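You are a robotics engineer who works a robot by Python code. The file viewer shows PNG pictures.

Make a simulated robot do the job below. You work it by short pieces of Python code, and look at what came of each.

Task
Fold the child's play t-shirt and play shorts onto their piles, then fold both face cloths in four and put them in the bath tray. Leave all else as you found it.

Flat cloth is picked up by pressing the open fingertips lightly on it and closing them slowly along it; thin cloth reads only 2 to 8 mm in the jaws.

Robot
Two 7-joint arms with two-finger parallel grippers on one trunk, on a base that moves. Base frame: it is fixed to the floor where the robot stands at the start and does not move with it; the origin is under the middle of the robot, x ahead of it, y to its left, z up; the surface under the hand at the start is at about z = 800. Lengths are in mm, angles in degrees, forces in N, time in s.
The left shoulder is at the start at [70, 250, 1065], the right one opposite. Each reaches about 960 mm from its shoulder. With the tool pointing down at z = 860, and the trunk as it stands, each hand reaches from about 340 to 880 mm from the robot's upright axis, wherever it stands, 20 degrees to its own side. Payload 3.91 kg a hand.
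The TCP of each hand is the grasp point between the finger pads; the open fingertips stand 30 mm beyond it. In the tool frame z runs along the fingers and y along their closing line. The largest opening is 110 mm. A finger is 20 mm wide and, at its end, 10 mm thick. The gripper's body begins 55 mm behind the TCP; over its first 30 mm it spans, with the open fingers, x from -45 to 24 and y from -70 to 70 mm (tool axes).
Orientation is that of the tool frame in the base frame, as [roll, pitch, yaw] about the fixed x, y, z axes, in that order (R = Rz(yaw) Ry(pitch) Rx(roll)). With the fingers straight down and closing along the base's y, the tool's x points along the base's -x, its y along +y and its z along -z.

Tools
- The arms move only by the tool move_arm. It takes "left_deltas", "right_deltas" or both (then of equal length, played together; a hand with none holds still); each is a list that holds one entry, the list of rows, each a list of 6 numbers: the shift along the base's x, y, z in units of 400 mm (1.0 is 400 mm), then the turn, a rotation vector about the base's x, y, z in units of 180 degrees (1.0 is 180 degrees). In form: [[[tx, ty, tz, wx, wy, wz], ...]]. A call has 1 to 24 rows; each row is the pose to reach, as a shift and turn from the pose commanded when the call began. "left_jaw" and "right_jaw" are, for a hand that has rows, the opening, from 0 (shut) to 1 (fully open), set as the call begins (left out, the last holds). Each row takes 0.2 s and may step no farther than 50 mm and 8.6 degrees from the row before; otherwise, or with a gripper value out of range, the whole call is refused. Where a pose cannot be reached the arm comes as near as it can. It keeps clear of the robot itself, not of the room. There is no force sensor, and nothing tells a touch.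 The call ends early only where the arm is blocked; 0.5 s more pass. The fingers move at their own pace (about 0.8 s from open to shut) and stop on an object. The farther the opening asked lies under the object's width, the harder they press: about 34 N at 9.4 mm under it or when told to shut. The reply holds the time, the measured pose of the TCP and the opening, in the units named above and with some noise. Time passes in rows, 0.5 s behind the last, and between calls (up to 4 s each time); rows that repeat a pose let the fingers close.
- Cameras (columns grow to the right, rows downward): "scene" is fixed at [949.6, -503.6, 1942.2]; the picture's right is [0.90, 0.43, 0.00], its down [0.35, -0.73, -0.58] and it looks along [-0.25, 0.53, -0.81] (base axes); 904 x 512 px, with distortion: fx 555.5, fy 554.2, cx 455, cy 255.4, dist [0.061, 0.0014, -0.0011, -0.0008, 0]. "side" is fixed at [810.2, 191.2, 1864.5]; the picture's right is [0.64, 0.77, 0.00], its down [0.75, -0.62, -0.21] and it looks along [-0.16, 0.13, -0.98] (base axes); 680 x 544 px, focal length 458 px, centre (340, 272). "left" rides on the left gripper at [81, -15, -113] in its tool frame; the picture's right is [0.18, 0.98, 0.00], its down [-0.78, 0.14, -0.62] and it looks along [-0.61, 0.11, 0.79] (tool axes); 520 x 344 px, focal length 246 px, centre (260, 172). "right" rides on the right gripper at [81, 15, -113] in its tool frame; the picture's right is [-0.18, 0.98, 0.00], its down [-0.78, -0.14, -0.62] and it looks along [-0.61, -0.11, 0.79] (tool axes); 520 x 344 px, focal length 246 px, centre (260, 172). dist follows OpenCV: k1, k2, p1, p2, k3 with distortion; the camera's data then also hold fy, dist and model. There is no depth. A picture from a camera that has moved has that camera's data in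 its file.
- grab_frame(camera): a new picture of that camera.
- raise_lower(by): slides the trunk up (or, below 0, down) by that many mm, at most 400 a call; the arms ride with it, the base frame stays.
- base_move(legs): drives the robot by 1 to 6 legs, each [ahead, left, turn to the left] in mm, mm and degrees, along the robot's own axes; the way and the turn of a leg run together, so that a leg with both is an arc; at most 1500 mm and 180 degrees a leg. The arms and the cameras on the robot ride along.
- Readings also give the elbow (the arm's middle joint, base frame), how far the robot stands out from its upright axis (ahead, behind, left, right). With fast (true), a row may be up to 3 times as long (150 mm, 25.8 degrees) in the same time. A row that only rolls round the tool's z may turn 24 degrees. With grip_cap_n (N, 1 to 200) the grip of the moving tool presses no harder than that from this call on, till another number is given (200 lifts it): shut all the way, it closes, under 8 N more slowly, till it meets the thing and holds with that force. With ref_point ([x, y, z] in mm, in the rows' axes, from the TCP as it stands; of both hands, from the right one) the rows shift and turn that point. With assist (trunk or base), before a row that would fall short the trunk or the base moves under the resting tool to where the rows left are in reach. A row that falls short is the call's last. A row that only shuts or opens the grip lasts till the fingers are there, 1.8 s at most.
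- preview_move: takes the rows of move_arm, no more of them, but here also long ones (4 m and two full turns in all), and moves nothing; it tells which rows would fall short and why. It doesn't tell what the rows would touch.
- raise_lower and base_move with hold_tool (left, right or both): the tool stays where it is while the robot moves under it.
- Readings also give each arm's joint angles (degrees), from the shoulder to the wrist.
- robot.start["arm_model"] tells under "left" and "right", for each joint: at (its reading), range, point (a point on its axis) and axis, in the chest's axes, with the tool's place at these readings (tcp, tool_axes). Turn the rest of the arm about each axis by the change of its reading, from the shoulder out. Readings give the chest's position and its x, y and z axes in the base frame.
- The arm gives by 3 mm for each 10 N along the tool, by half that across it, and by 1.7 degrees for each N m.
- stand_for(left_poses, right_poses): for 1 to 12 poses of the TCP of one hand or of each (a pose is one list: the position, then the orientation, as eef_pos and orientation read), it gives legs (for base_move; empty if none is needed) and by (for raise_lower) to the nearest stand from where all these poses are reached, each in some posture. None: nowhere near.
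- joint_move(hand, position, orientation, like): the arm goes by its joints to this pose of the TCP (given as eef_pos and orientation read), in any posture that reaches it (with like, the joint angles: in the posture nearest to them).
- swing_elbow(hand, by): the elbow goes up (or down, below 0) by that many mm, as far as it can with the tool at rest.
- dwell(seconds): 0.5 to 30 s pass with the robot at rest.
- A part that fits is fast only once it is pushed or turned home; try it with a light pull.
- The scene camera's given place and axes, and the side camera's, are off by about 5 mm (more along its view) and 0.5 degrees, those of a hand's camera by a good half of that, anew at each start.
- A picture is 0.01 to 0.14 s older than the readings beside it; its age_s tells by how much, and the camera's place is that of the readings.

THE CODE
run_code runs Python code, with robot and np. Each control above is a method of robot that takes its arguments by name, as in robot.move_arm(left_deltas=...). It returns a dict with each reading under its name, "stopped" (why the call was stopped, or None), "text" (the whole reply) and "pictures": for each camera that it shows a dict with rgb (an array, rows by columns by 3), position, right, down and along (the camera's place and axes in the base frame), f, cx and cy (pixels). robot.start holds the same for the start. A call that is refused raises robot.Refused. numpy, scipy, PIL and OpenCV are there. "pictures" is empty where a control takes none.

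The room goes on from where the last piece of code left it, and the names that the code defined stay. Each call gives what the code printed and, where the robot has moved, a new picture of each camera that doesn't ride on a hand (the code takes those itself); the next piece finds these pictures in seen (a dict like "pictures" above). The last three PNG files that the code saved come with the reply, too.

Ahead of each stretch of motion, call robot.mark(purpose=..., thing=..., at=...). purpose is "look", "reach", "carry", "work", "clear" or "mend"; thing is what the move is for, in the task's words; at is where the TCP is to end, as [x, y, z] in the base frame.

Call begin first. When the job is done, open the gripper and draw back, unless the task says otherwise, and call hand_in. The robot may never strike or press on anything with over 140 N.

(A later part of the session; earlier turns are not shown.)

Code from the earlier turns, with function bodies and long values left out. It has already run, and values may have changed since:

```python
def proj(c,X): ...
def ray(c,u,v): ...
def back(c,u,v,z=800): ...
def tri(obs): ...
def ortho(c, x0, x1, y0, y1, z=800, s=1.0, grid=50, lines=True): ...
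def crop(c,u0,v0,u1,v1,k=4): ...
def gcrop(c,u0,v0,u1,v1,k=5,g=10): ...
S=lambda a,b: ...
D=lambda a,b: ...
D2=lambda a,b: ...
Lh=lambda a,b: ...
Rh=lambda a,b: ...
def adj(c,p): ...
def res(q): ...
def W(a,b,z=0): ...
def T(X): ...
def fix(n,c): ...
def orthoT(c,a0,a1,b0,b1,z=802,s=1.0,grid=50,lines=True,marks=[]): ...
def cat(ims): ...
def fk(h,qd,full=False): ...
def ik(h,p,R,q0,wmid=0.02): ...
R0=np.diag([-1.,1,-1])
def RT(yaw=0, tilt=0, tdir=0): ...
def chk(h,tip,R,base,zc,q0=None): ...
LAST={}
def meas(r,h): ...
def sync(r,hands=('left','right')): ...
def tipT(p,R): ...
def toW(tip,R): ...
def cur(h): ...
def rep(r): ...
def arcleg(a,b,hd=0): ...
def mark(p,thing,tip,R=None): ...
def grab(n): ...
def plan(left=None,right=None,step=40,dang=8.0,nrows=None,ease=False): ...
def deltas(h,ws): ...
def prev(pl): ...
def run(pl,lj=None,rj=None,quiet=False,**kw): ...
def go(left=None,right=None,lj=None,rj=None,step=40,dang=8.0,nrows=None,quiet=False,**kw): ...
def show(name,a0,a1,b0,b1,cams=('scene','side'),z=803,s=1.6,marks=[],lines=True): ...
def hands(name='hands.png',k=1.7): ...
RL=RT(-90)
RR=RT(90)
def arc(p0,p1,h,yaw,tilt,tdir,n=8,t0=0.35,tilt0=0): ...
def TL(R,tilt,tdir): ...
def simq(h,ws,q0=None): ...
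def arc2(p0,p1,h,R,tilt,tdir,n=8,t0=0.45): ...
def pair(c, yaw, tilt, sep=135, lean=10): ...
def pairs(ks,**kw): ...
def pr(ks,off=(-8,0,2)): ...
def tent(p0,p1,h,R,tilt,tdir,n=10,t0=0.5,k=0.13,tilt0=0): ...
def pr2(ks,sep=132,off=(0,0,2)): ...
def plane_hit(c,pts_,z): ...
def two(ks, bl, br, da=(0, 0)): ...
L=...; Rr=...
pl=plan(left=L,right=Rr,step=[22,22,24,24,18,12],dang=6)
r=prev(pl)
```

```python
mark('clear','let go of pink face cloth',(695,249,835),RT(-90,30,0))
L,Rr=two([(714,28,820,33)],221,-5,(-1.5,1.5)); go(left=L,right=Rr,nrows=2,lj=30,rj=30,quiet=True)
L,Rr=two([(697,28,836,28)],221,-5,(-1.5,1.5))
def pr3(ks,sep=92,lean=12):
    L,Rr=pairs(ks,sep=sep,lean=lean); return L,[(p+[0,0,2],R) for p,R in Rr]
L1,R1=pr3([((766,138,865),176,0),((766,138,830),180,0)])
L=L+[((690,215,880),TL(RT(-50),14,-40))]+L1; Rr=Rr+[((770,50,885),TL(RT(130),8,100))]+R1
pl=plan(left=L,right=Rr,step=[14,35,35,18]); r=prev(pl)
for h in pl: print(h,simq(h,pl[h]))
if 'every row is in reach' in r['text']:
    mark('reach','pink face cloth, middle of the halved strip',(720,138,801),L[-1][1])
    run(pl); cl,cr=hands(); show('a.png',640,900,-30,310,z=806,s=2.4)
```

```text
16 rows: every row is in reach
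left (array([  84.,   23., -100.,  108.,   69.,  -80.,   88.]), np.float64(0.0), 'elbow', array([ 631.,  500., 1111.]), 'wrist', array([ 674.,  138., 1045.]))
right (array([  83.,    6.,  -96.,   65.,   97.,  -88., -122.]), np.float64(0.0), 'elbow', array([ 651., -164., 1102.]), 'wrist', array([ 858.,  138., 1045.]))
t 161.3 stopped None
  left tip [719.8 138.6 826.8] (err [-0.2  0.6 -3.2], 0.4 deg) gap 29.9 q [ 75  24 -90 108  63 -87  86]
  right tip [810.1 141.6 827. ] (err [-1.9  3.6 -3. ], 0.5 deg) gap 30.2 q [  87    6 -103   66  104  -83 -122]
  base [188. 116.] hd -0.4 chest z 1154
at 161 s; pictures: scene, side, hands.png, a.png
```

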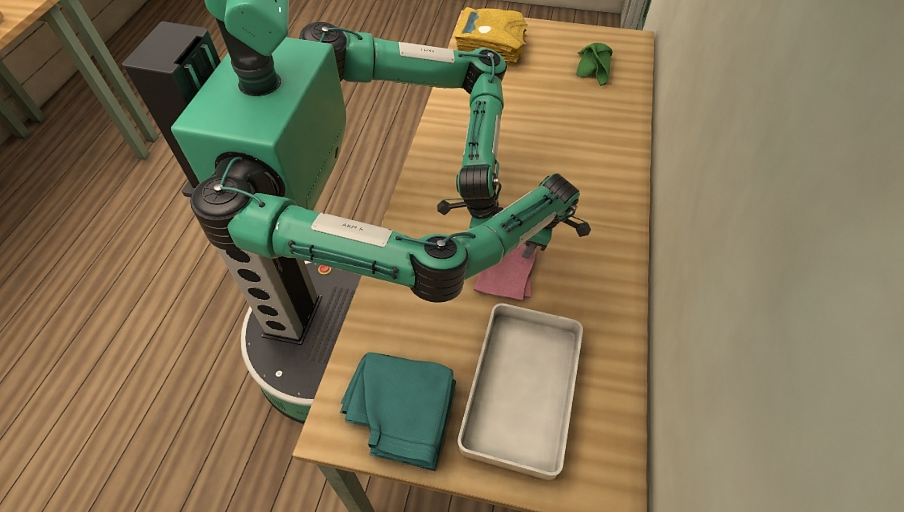

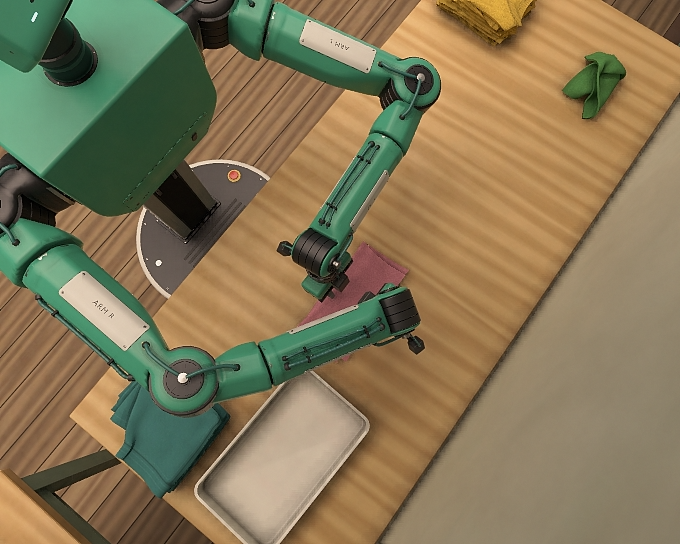

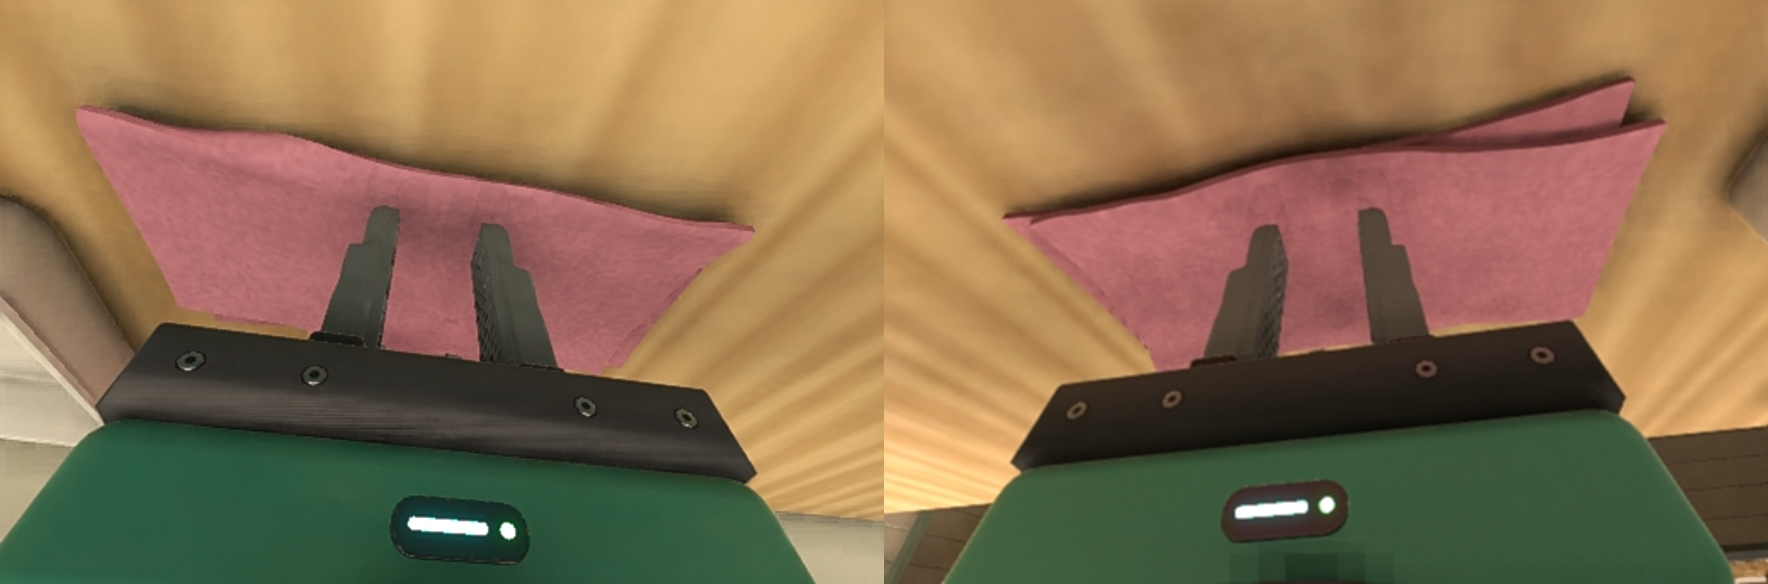

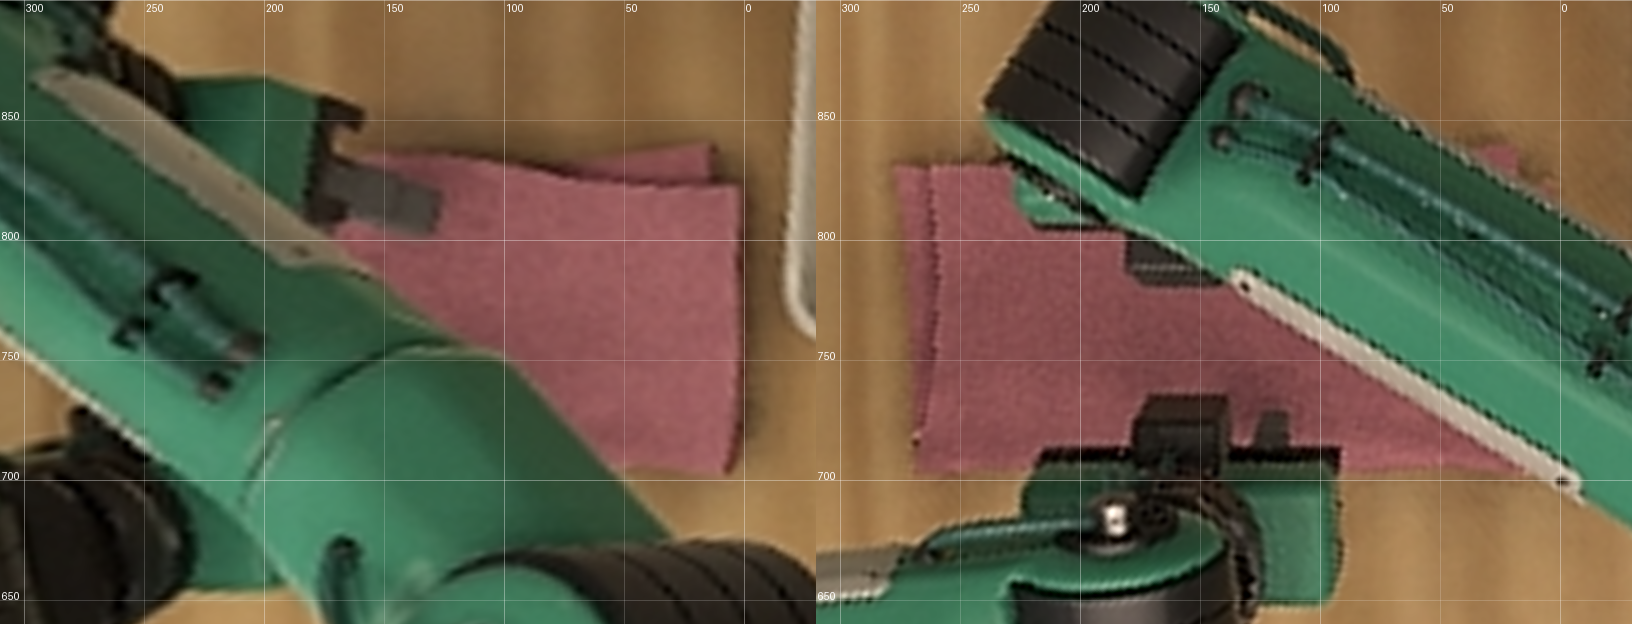

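```python
L,Rr=pr3([((768,138,804),180,0)]); Rr=[(p+[1,-2,0],R) for p,R in Rr]
go(left=L,right=Rr,step=8,lj=50,rj=50)
cl,cr=hands()
cat([orthoT(c,680,860,-10,290,z=807,s=3,grid=10,lines=False,marks=[(722,138),(814,138)]) for c in(cl,cr)]).save('b.png')
```

```text
t 162.6 stopped None
  left tip [722.6 137.9 806.6] (err [ 0.6 -0.1  2.6], 0.6 deg) gap 49.6 q [ 74  23 -91 107  62 -86  85]
  right tip [812.9 136.9 808.3] (err [-2.1  0.9  4.3], 0.5 deg) gap 49.9 q [  85    6 -104   64  102  -82 -123]
  base [188. 116.] hd -0.4 chest z 1154
at 163 s; pictures: scene, side, hands.png, b.png
```

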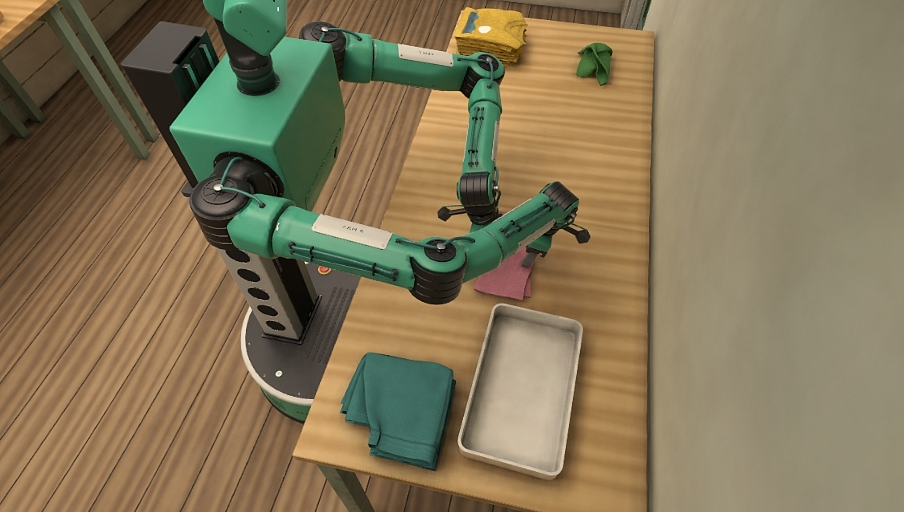

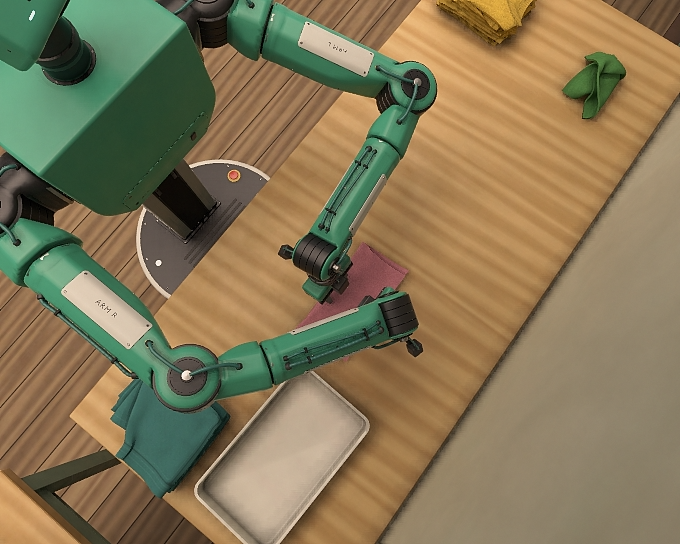

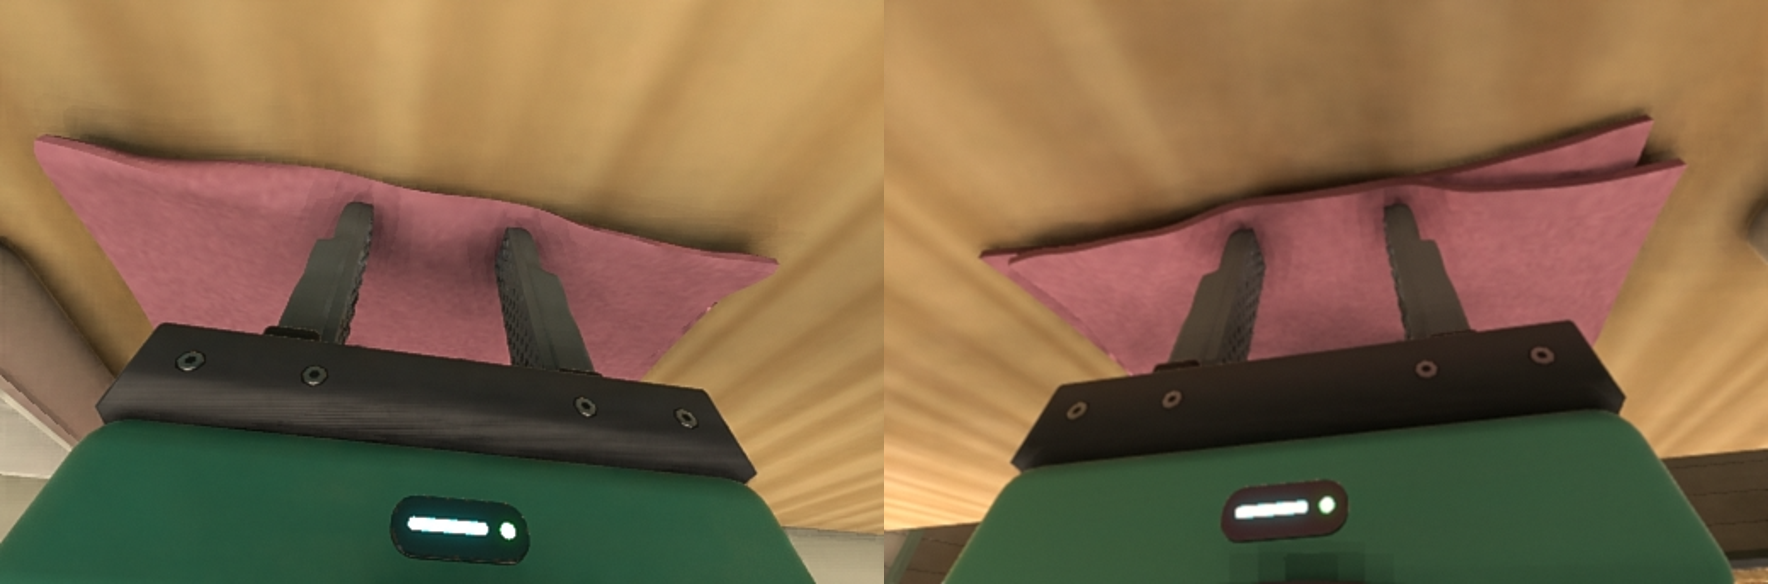

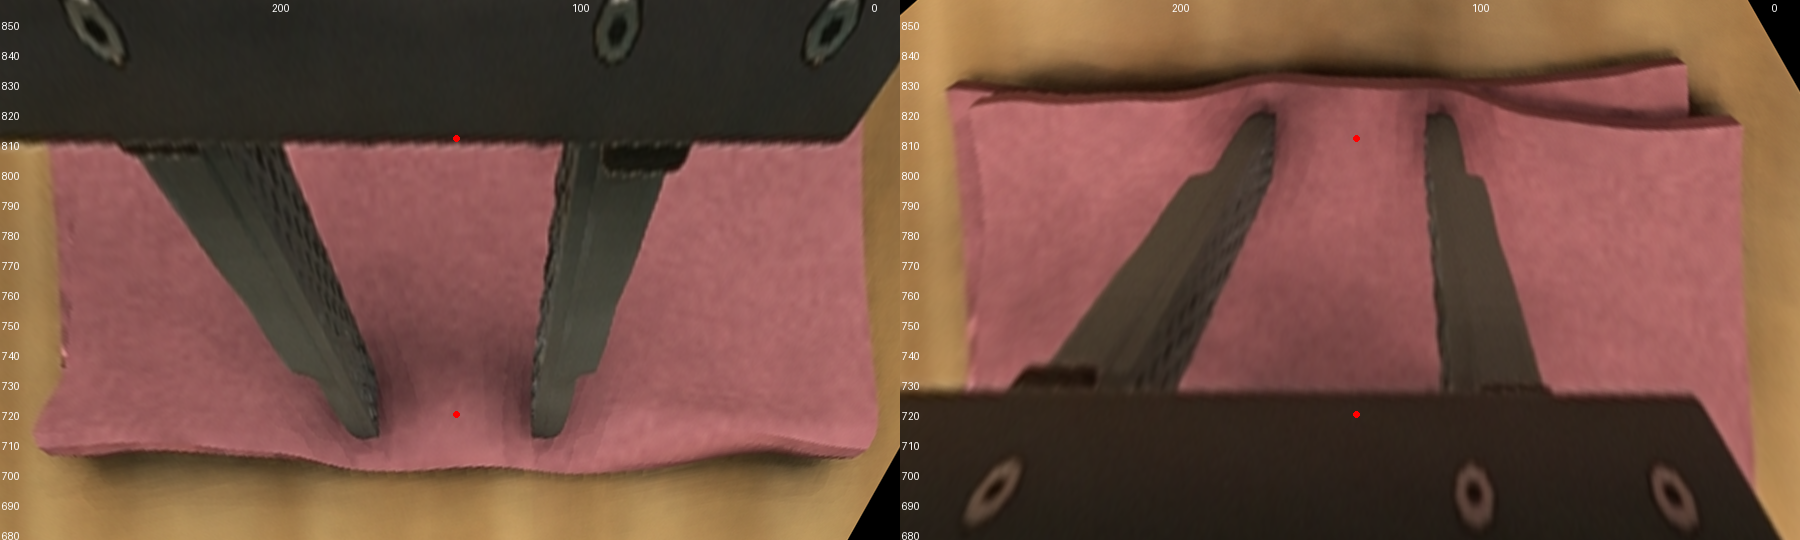

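```python
L=[(L[0][0]+[0,0,-1.5],L[0][1])]
go(left=L,right=Rr,nrows=1,lj=0,rj=0,grip_cap_n=7.9,quiet=True)
go(left=L,right=Rr,nrows=1,lj=0,rj=0,grip_cap_n=7.9)
cl,cr=hands()
```

```text
t 164.4 stopped None
  left tip [723.4 137.2 807. ] (err [ 1.4 -0.8  4.5], 0.3 deg) gap 27.5 q [ 74  23 -91 107  61 -86  85]
  right tip [814.4 137.  808.5] (err [-0.6  1.   4.5], 0.2 deg) gap 25.6 q [  85    6 -103   64  102  -82 -123]
  base [188. 116.] hd -0.4 chest z 1154
at 164 s; pictures: scene, side, hands.png
```

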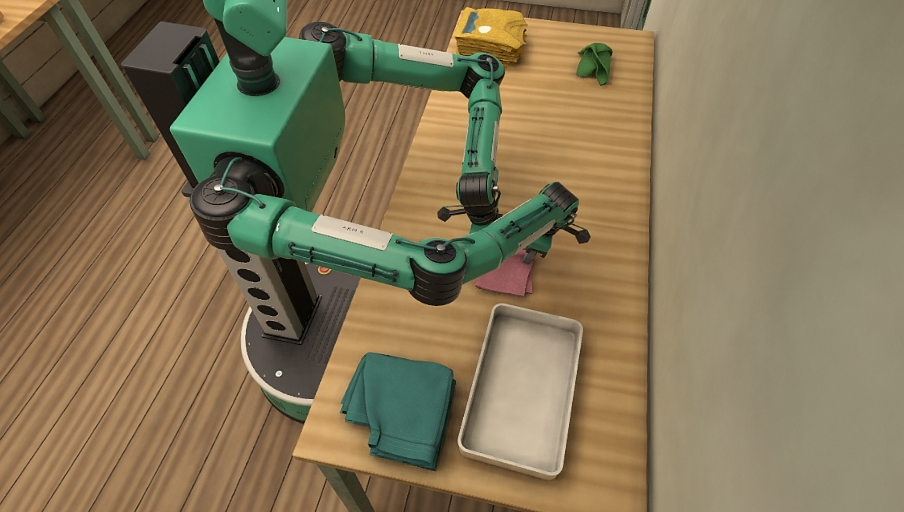

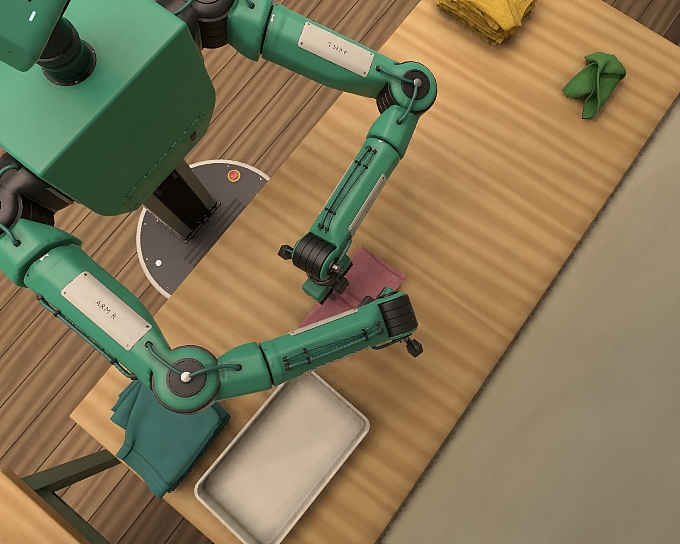

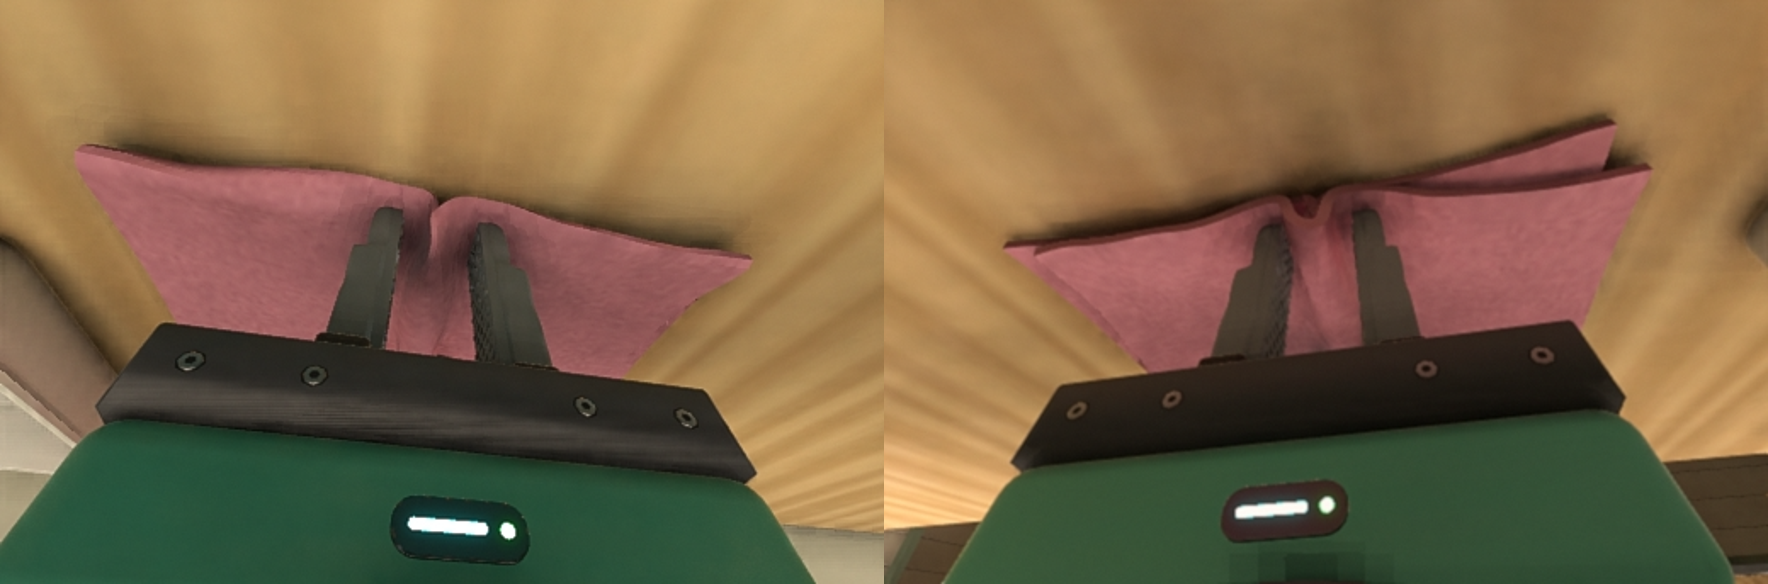

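```python
r=go(left=L,right=Rr,nrows=2,lj=0,rj=0,grip_cap_n=30)
if 6<r['left_finger_gap']<14 and 6<r['right_finger_gap']<14:
    L,Rr=pr3([((768,138,860),180,0),((800,135,935),180,-6),((858,125,965),180,-15)])
    Rr=[(p+[1,-2,0],R) for p,R in Rr]
    pl=plan(left=L,right=Rr,step=[24,28,28]); r=prev(pl)
    if 'every row is in reach' in r['text']:
        mark('carry','pink face cloth folded in four to the bath tray',(804,-325,816),R0)
        run(pl)
cl,cr=hands()
```

```text
t 165.5 stopped None
  left tip [723.3 137.7 808.3] (err [ 1.3 -0.3  5.8], 0.3 deg) gap 10.5 q [ 74  24 -92 107  61 -86  85]
  right tip [814.3 137.  808.5] (err [-0.7  1.   4.5], 0.4 deg) gap 10.0 q [  85    6 -103   64  102  -82 -123]
  base [188. 116.] hd -0.4 chest z 1154
8 rows: every row is in reach
t 167.6 stopped None
  left tip [815.  125.2 963.5] (err [ 3.   0.2 -1.5], 0.6 deg) gap 8.0 q [  92   12  -90   87   77 -102   72]
  right tip [903.4 124.4 967.1] (err [-1.6  1.4  2.1], 0.3 deg) gap 10.0 q [  93    6  -92   49  112  -90 -140]
  base [188. 116.] hd -0.4 chest z 1152
at 168 s; pictures: scene, side, hands.png
```

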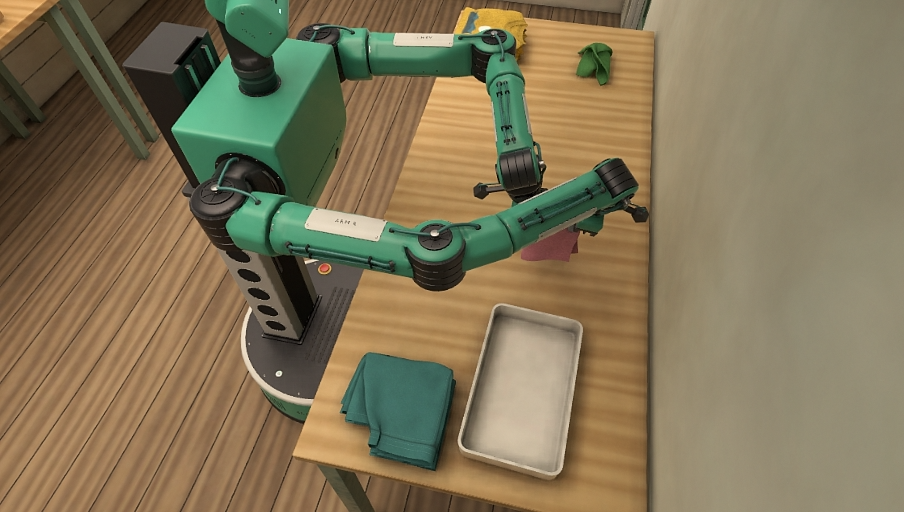

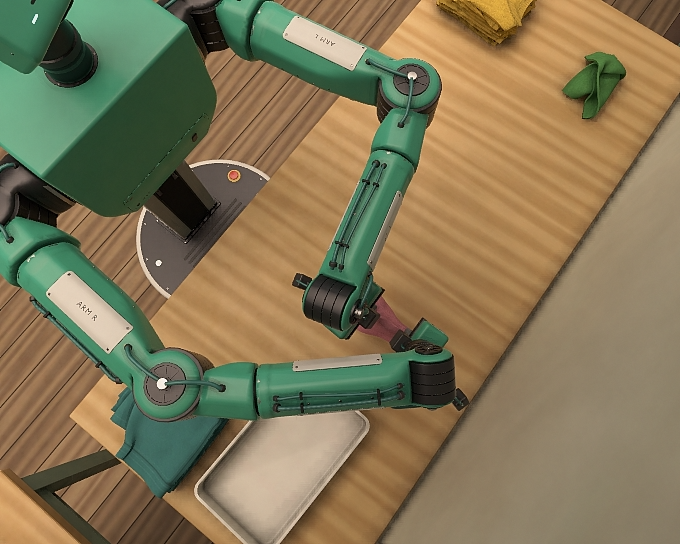

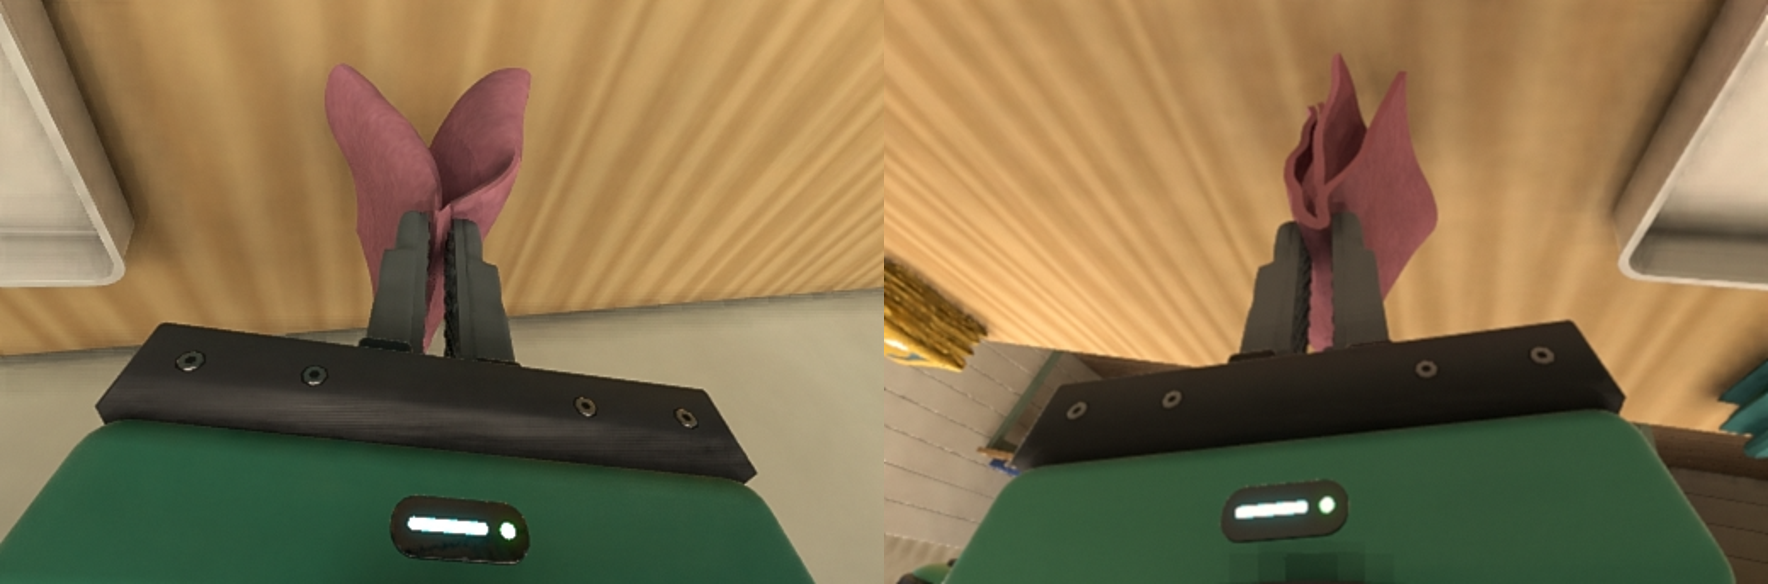

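```python
def pr4(ks):
    L,Rr=pr3(ks); return [(p+[-1,0,0],R) for p,R in L],[(p+[2,-1,0],R) for p,R in Rr]
L,Rr=pr4([((858,30,932),180,-18),((858,-20,922),180,-18),((858,-62,888),180,-18)])
pl=plan(left=L,right=Rr,step=[32,24,20]); r=prev(pl)
if 'every row is in reach' in r['text']:
    run(pl); cl,cr=hands()
```

```text
9 rows: every row is in reach
t 172.3 stopped None
  left tip [813.9 -62.  888.6] (err [ 2.9 -0.   0.6], 0.3 deg) gap 7.9 q [ 86 -18 -95  54  72 -98  70]
  right tip [903.3 -65.6 885.5] (err [-2.7 -2.6 -2.5], 0.4 deg) gap 10.0 q [  86   27  -92   58  110  -87 -152]
  base [188. 116.] hd -0.4 chest z 1152
at 172 s; pictures: scene, side, hands.png
```

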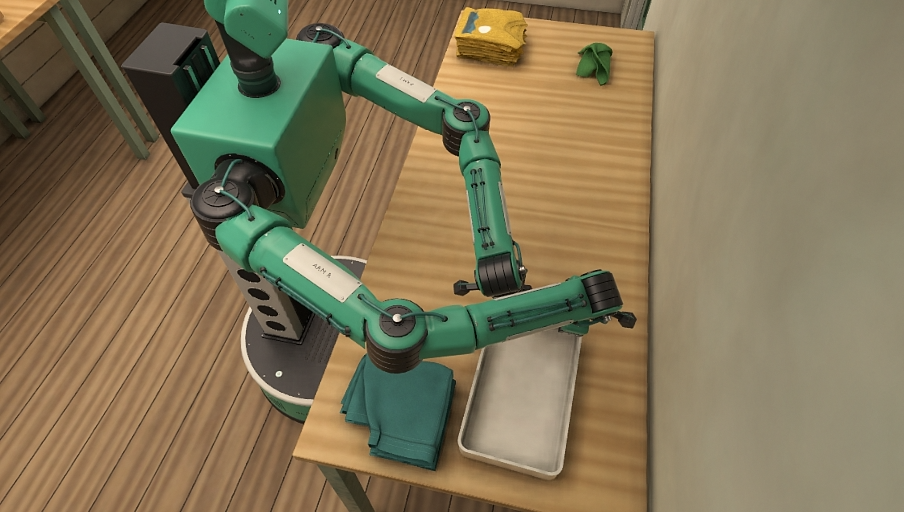

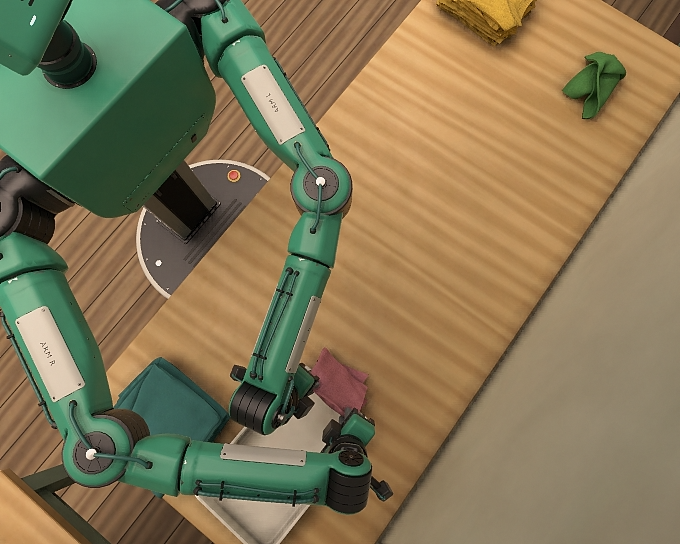

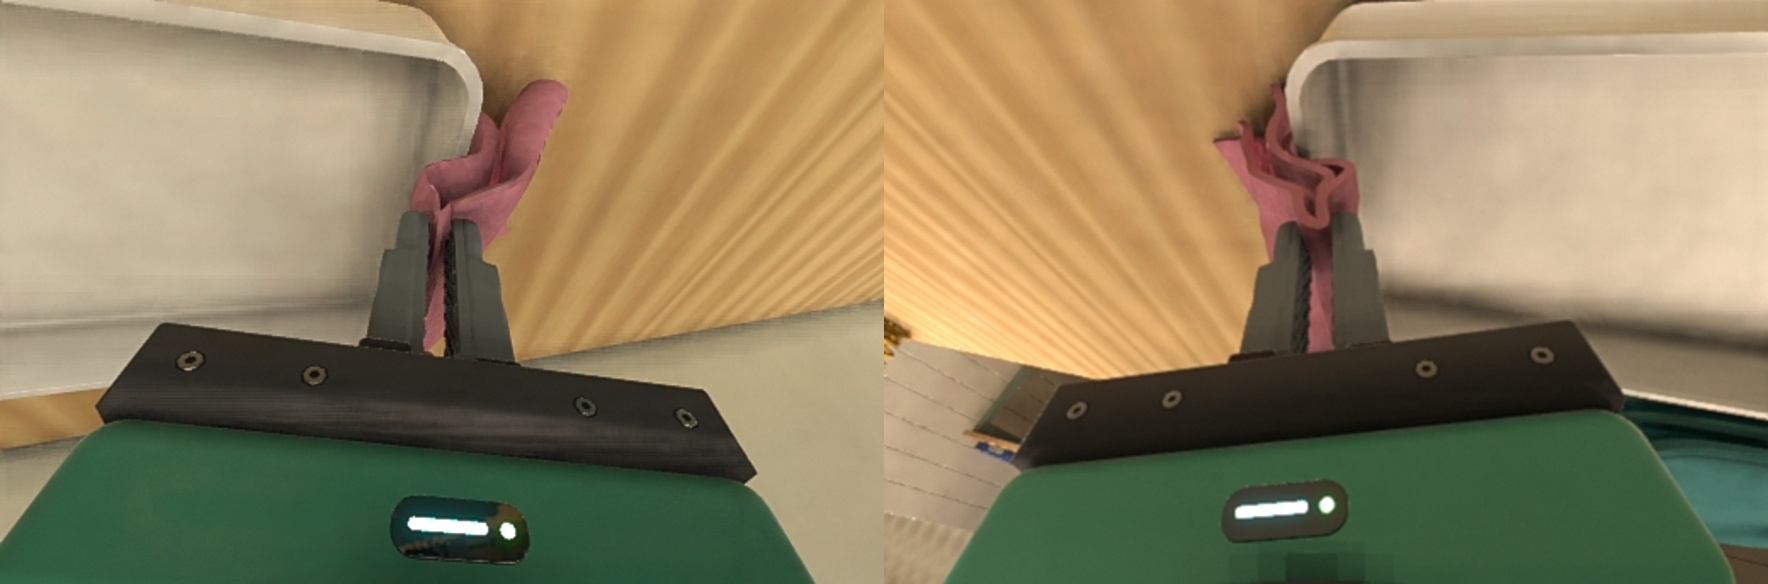

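```python
x,y,hd=LAST['robot x, y, heading']; bt=T([x,y,0])
leg=arcleg(bt[0]-8,bt[1]-222,hd-13.4); print(leg)
r=robot.base_move(legs=[leg]); sync(r); rep(r); cl,cr=hands(); show('a.png',700,1020,-430,0,z=847,s=2)
```

```text
[-6.449965259495691, -222.05044009898134, 0.0]
t 174.4 stopped None
  left tip [ 807.9 -280.6  888.2] (err [0. 0. 0.], 0.0 deg) gap 7.9 q [ 86 -18 -95  54  72 -98  70]
  right tip [ 898.3 -282.1  886.1] (err [0. 0. 0.], 0.0 deg) gap 10.0 q [  86   27  -92   58  110  -87 -152]
  base [ 178. -105.] hd 0.1 chest z 1153
at 174 s; pictures: scene, side, hands.png, a.png
```

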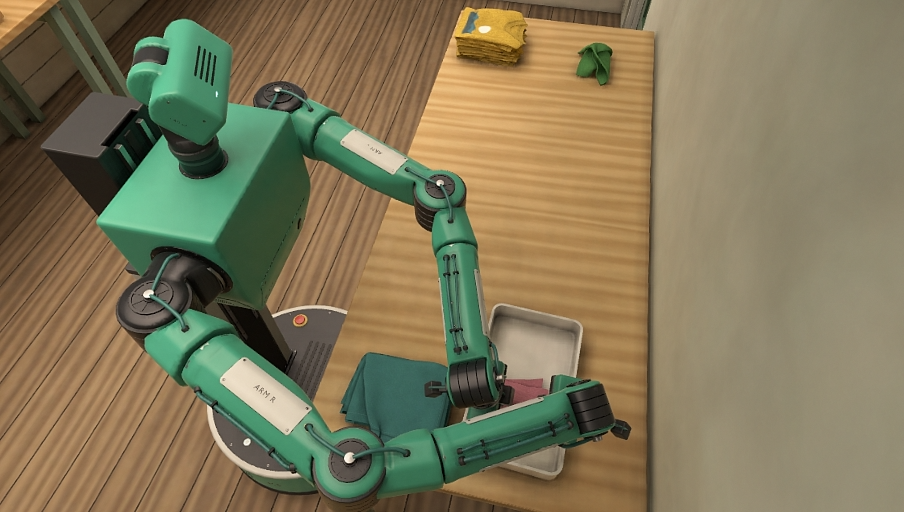

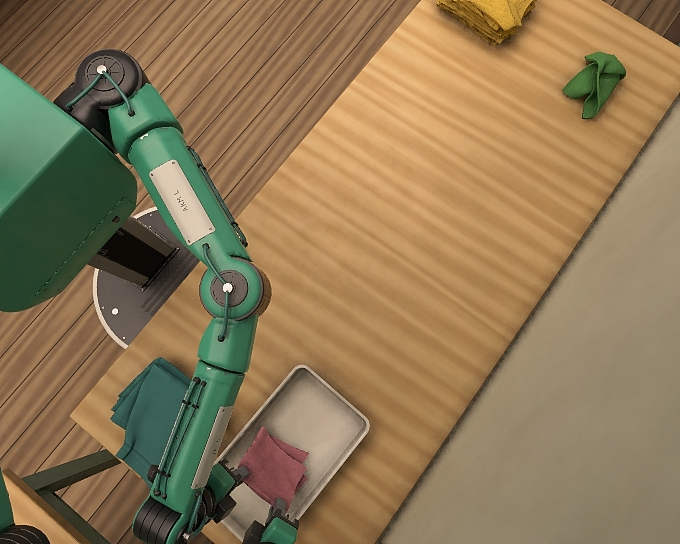

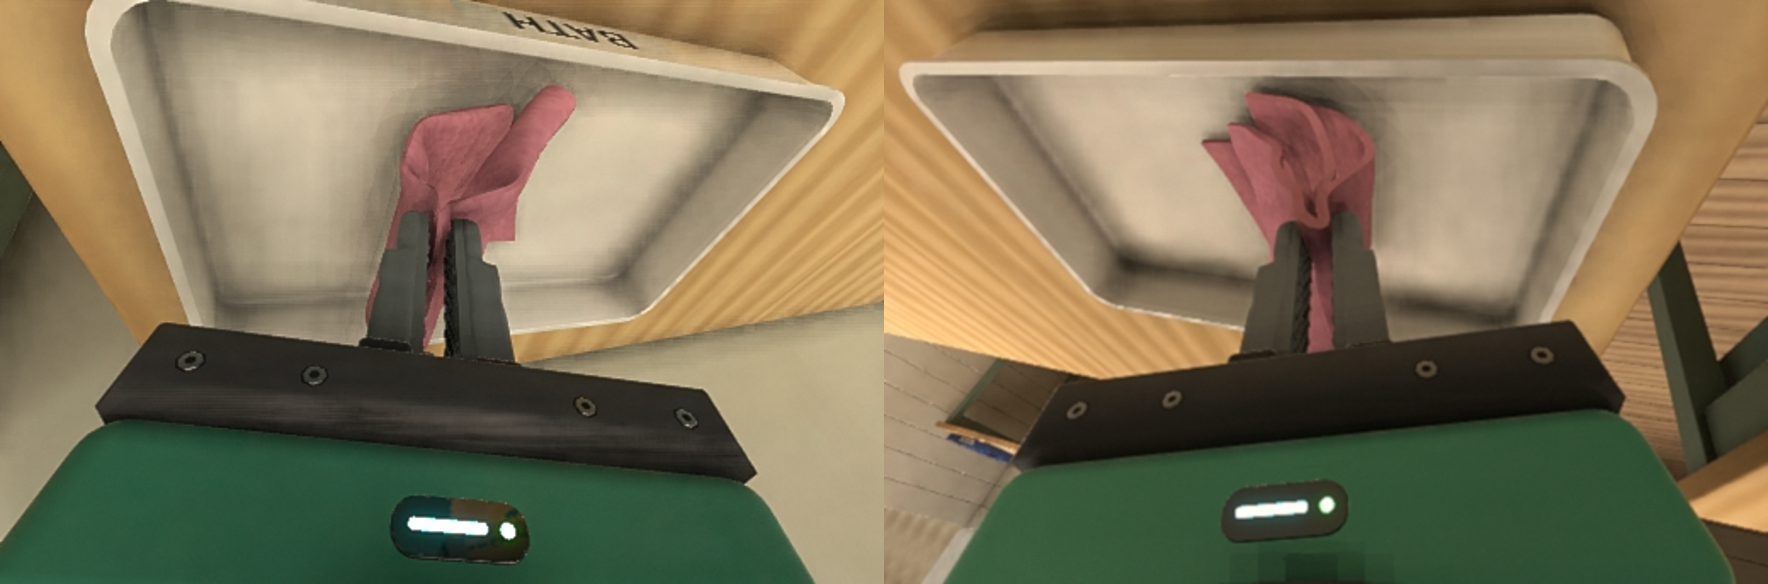

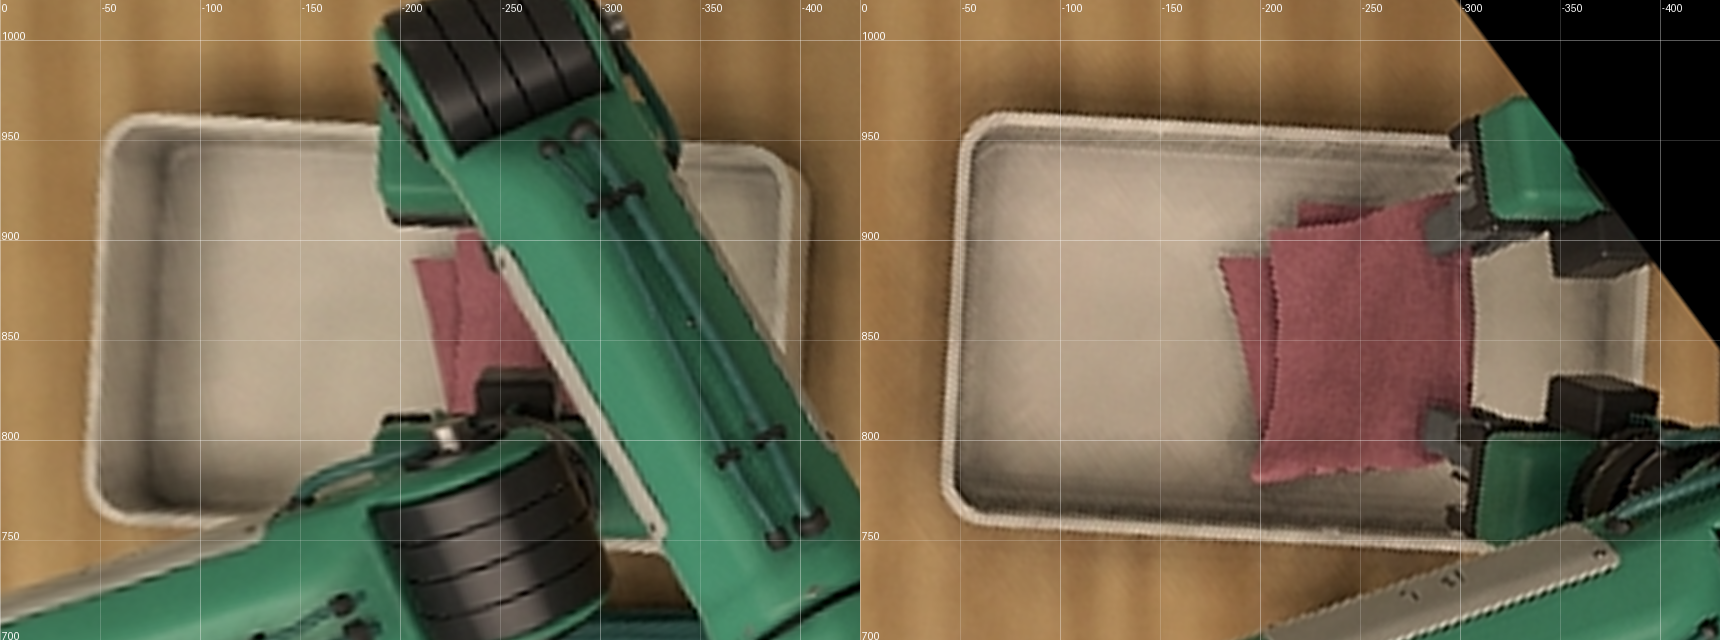

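```python
L,Rr=pr3([((853,-303,862),180,-17),((852,-322,836),180,-17),((852,-332,823),180,-17)],sep=91)
pl=plan(left=L,right=Rr,step=[16,14,10]); r=prev(pl)
if 'every row is in reach' in r['text']:
    run(pl); cl,cr=hands(); show('a.png',700,1020,-430,0,z=815,s=2)
```

```text
7 rows: left hand would fall short: row 4, 5, 6, 7 (row 4: joint 2 at its end (1 is at the shoulder); short by 9.0 mm and 0.0 degrees; no clear posture reaches the last pose from here; it does with the base 100.0 mm ahead and 0.0 to the left; it does with the tool turned by [-14.0, -2.0, -3.0] degrees about the base axes; with assist the robot looks for a place from which the rows are in reach)
at 174 s; pictures: scene, side
```

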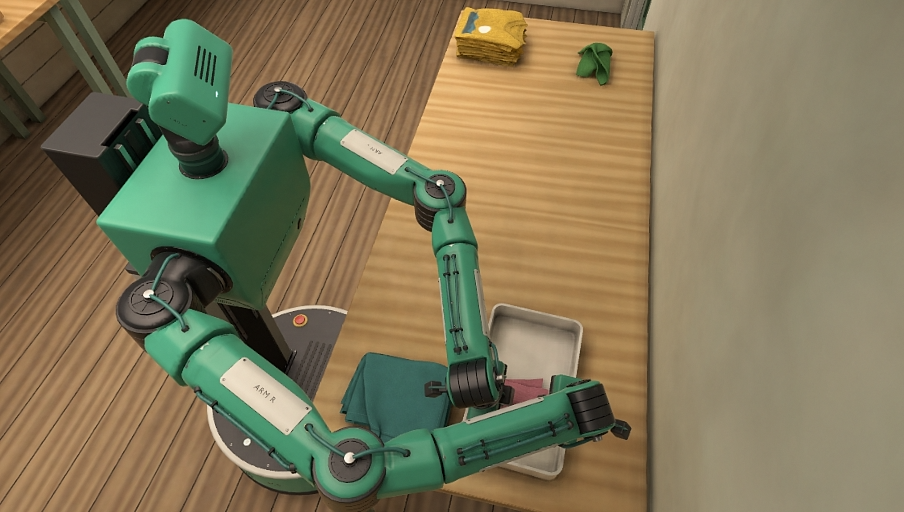

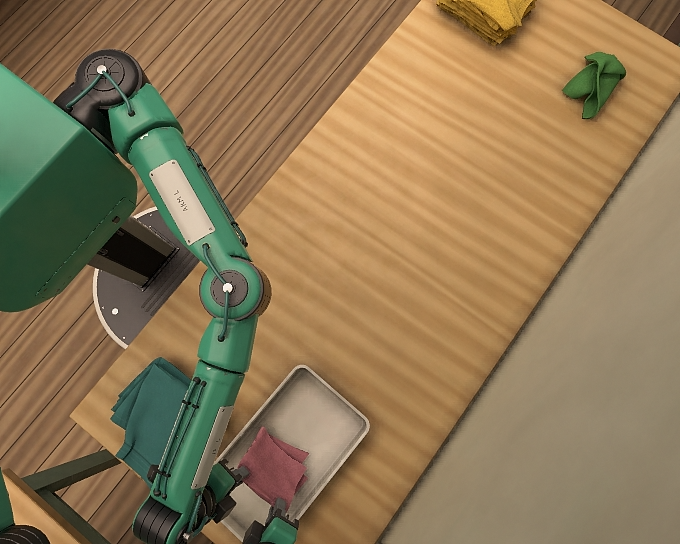

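```python
r=robot.base_move(legs=[[0,-55,0]],hold_tool='both'); sync(r); rep(r)
pl=plan(left=L,right=Rr,step=[16,14,10]); r=prev(pl)
if 'every row is in reach' in r['text']:
    run(pl); cl,cr=hands(); show('a.png',700,1020,-430,0,z=815,s=2)
```

```text
t 176.2 stopped None
  left tip [ 808.  -280.3  888.7] (err [0. 0. 0.], 0.0 deg) gap 7.9 q [ 86  -9 -94  66  71 -99  72]
  right tip [ 897.6 -281.6  886.5] (err [0. 0. 0.], 0.0 deg) gap 10.0 q [  86   22  -91   58  109  -86 -148]
  base [ 180. -161.] hd 0.0 chest z 1153
7 rows: every row is in reach
t 178.1 stopped None
  left tip [ 804.9 -331.3  824.1] (err [-1.6  0.7  1.1], 0.3 deg) gap 8.0 q [ 80 -18 -96  52  67 -94  70]
  right tip [ 896.1 -333.5  823.3] (err [-1.4 -1.5  0.3], 0.5 deg) gap 10.0 q [  80   25  -91   56  106  -84 -154]
  base [ 180. -161.] hd 0.0 chest z 1154
at 178 s; pictures: scene, side, hands.png, a.png
```

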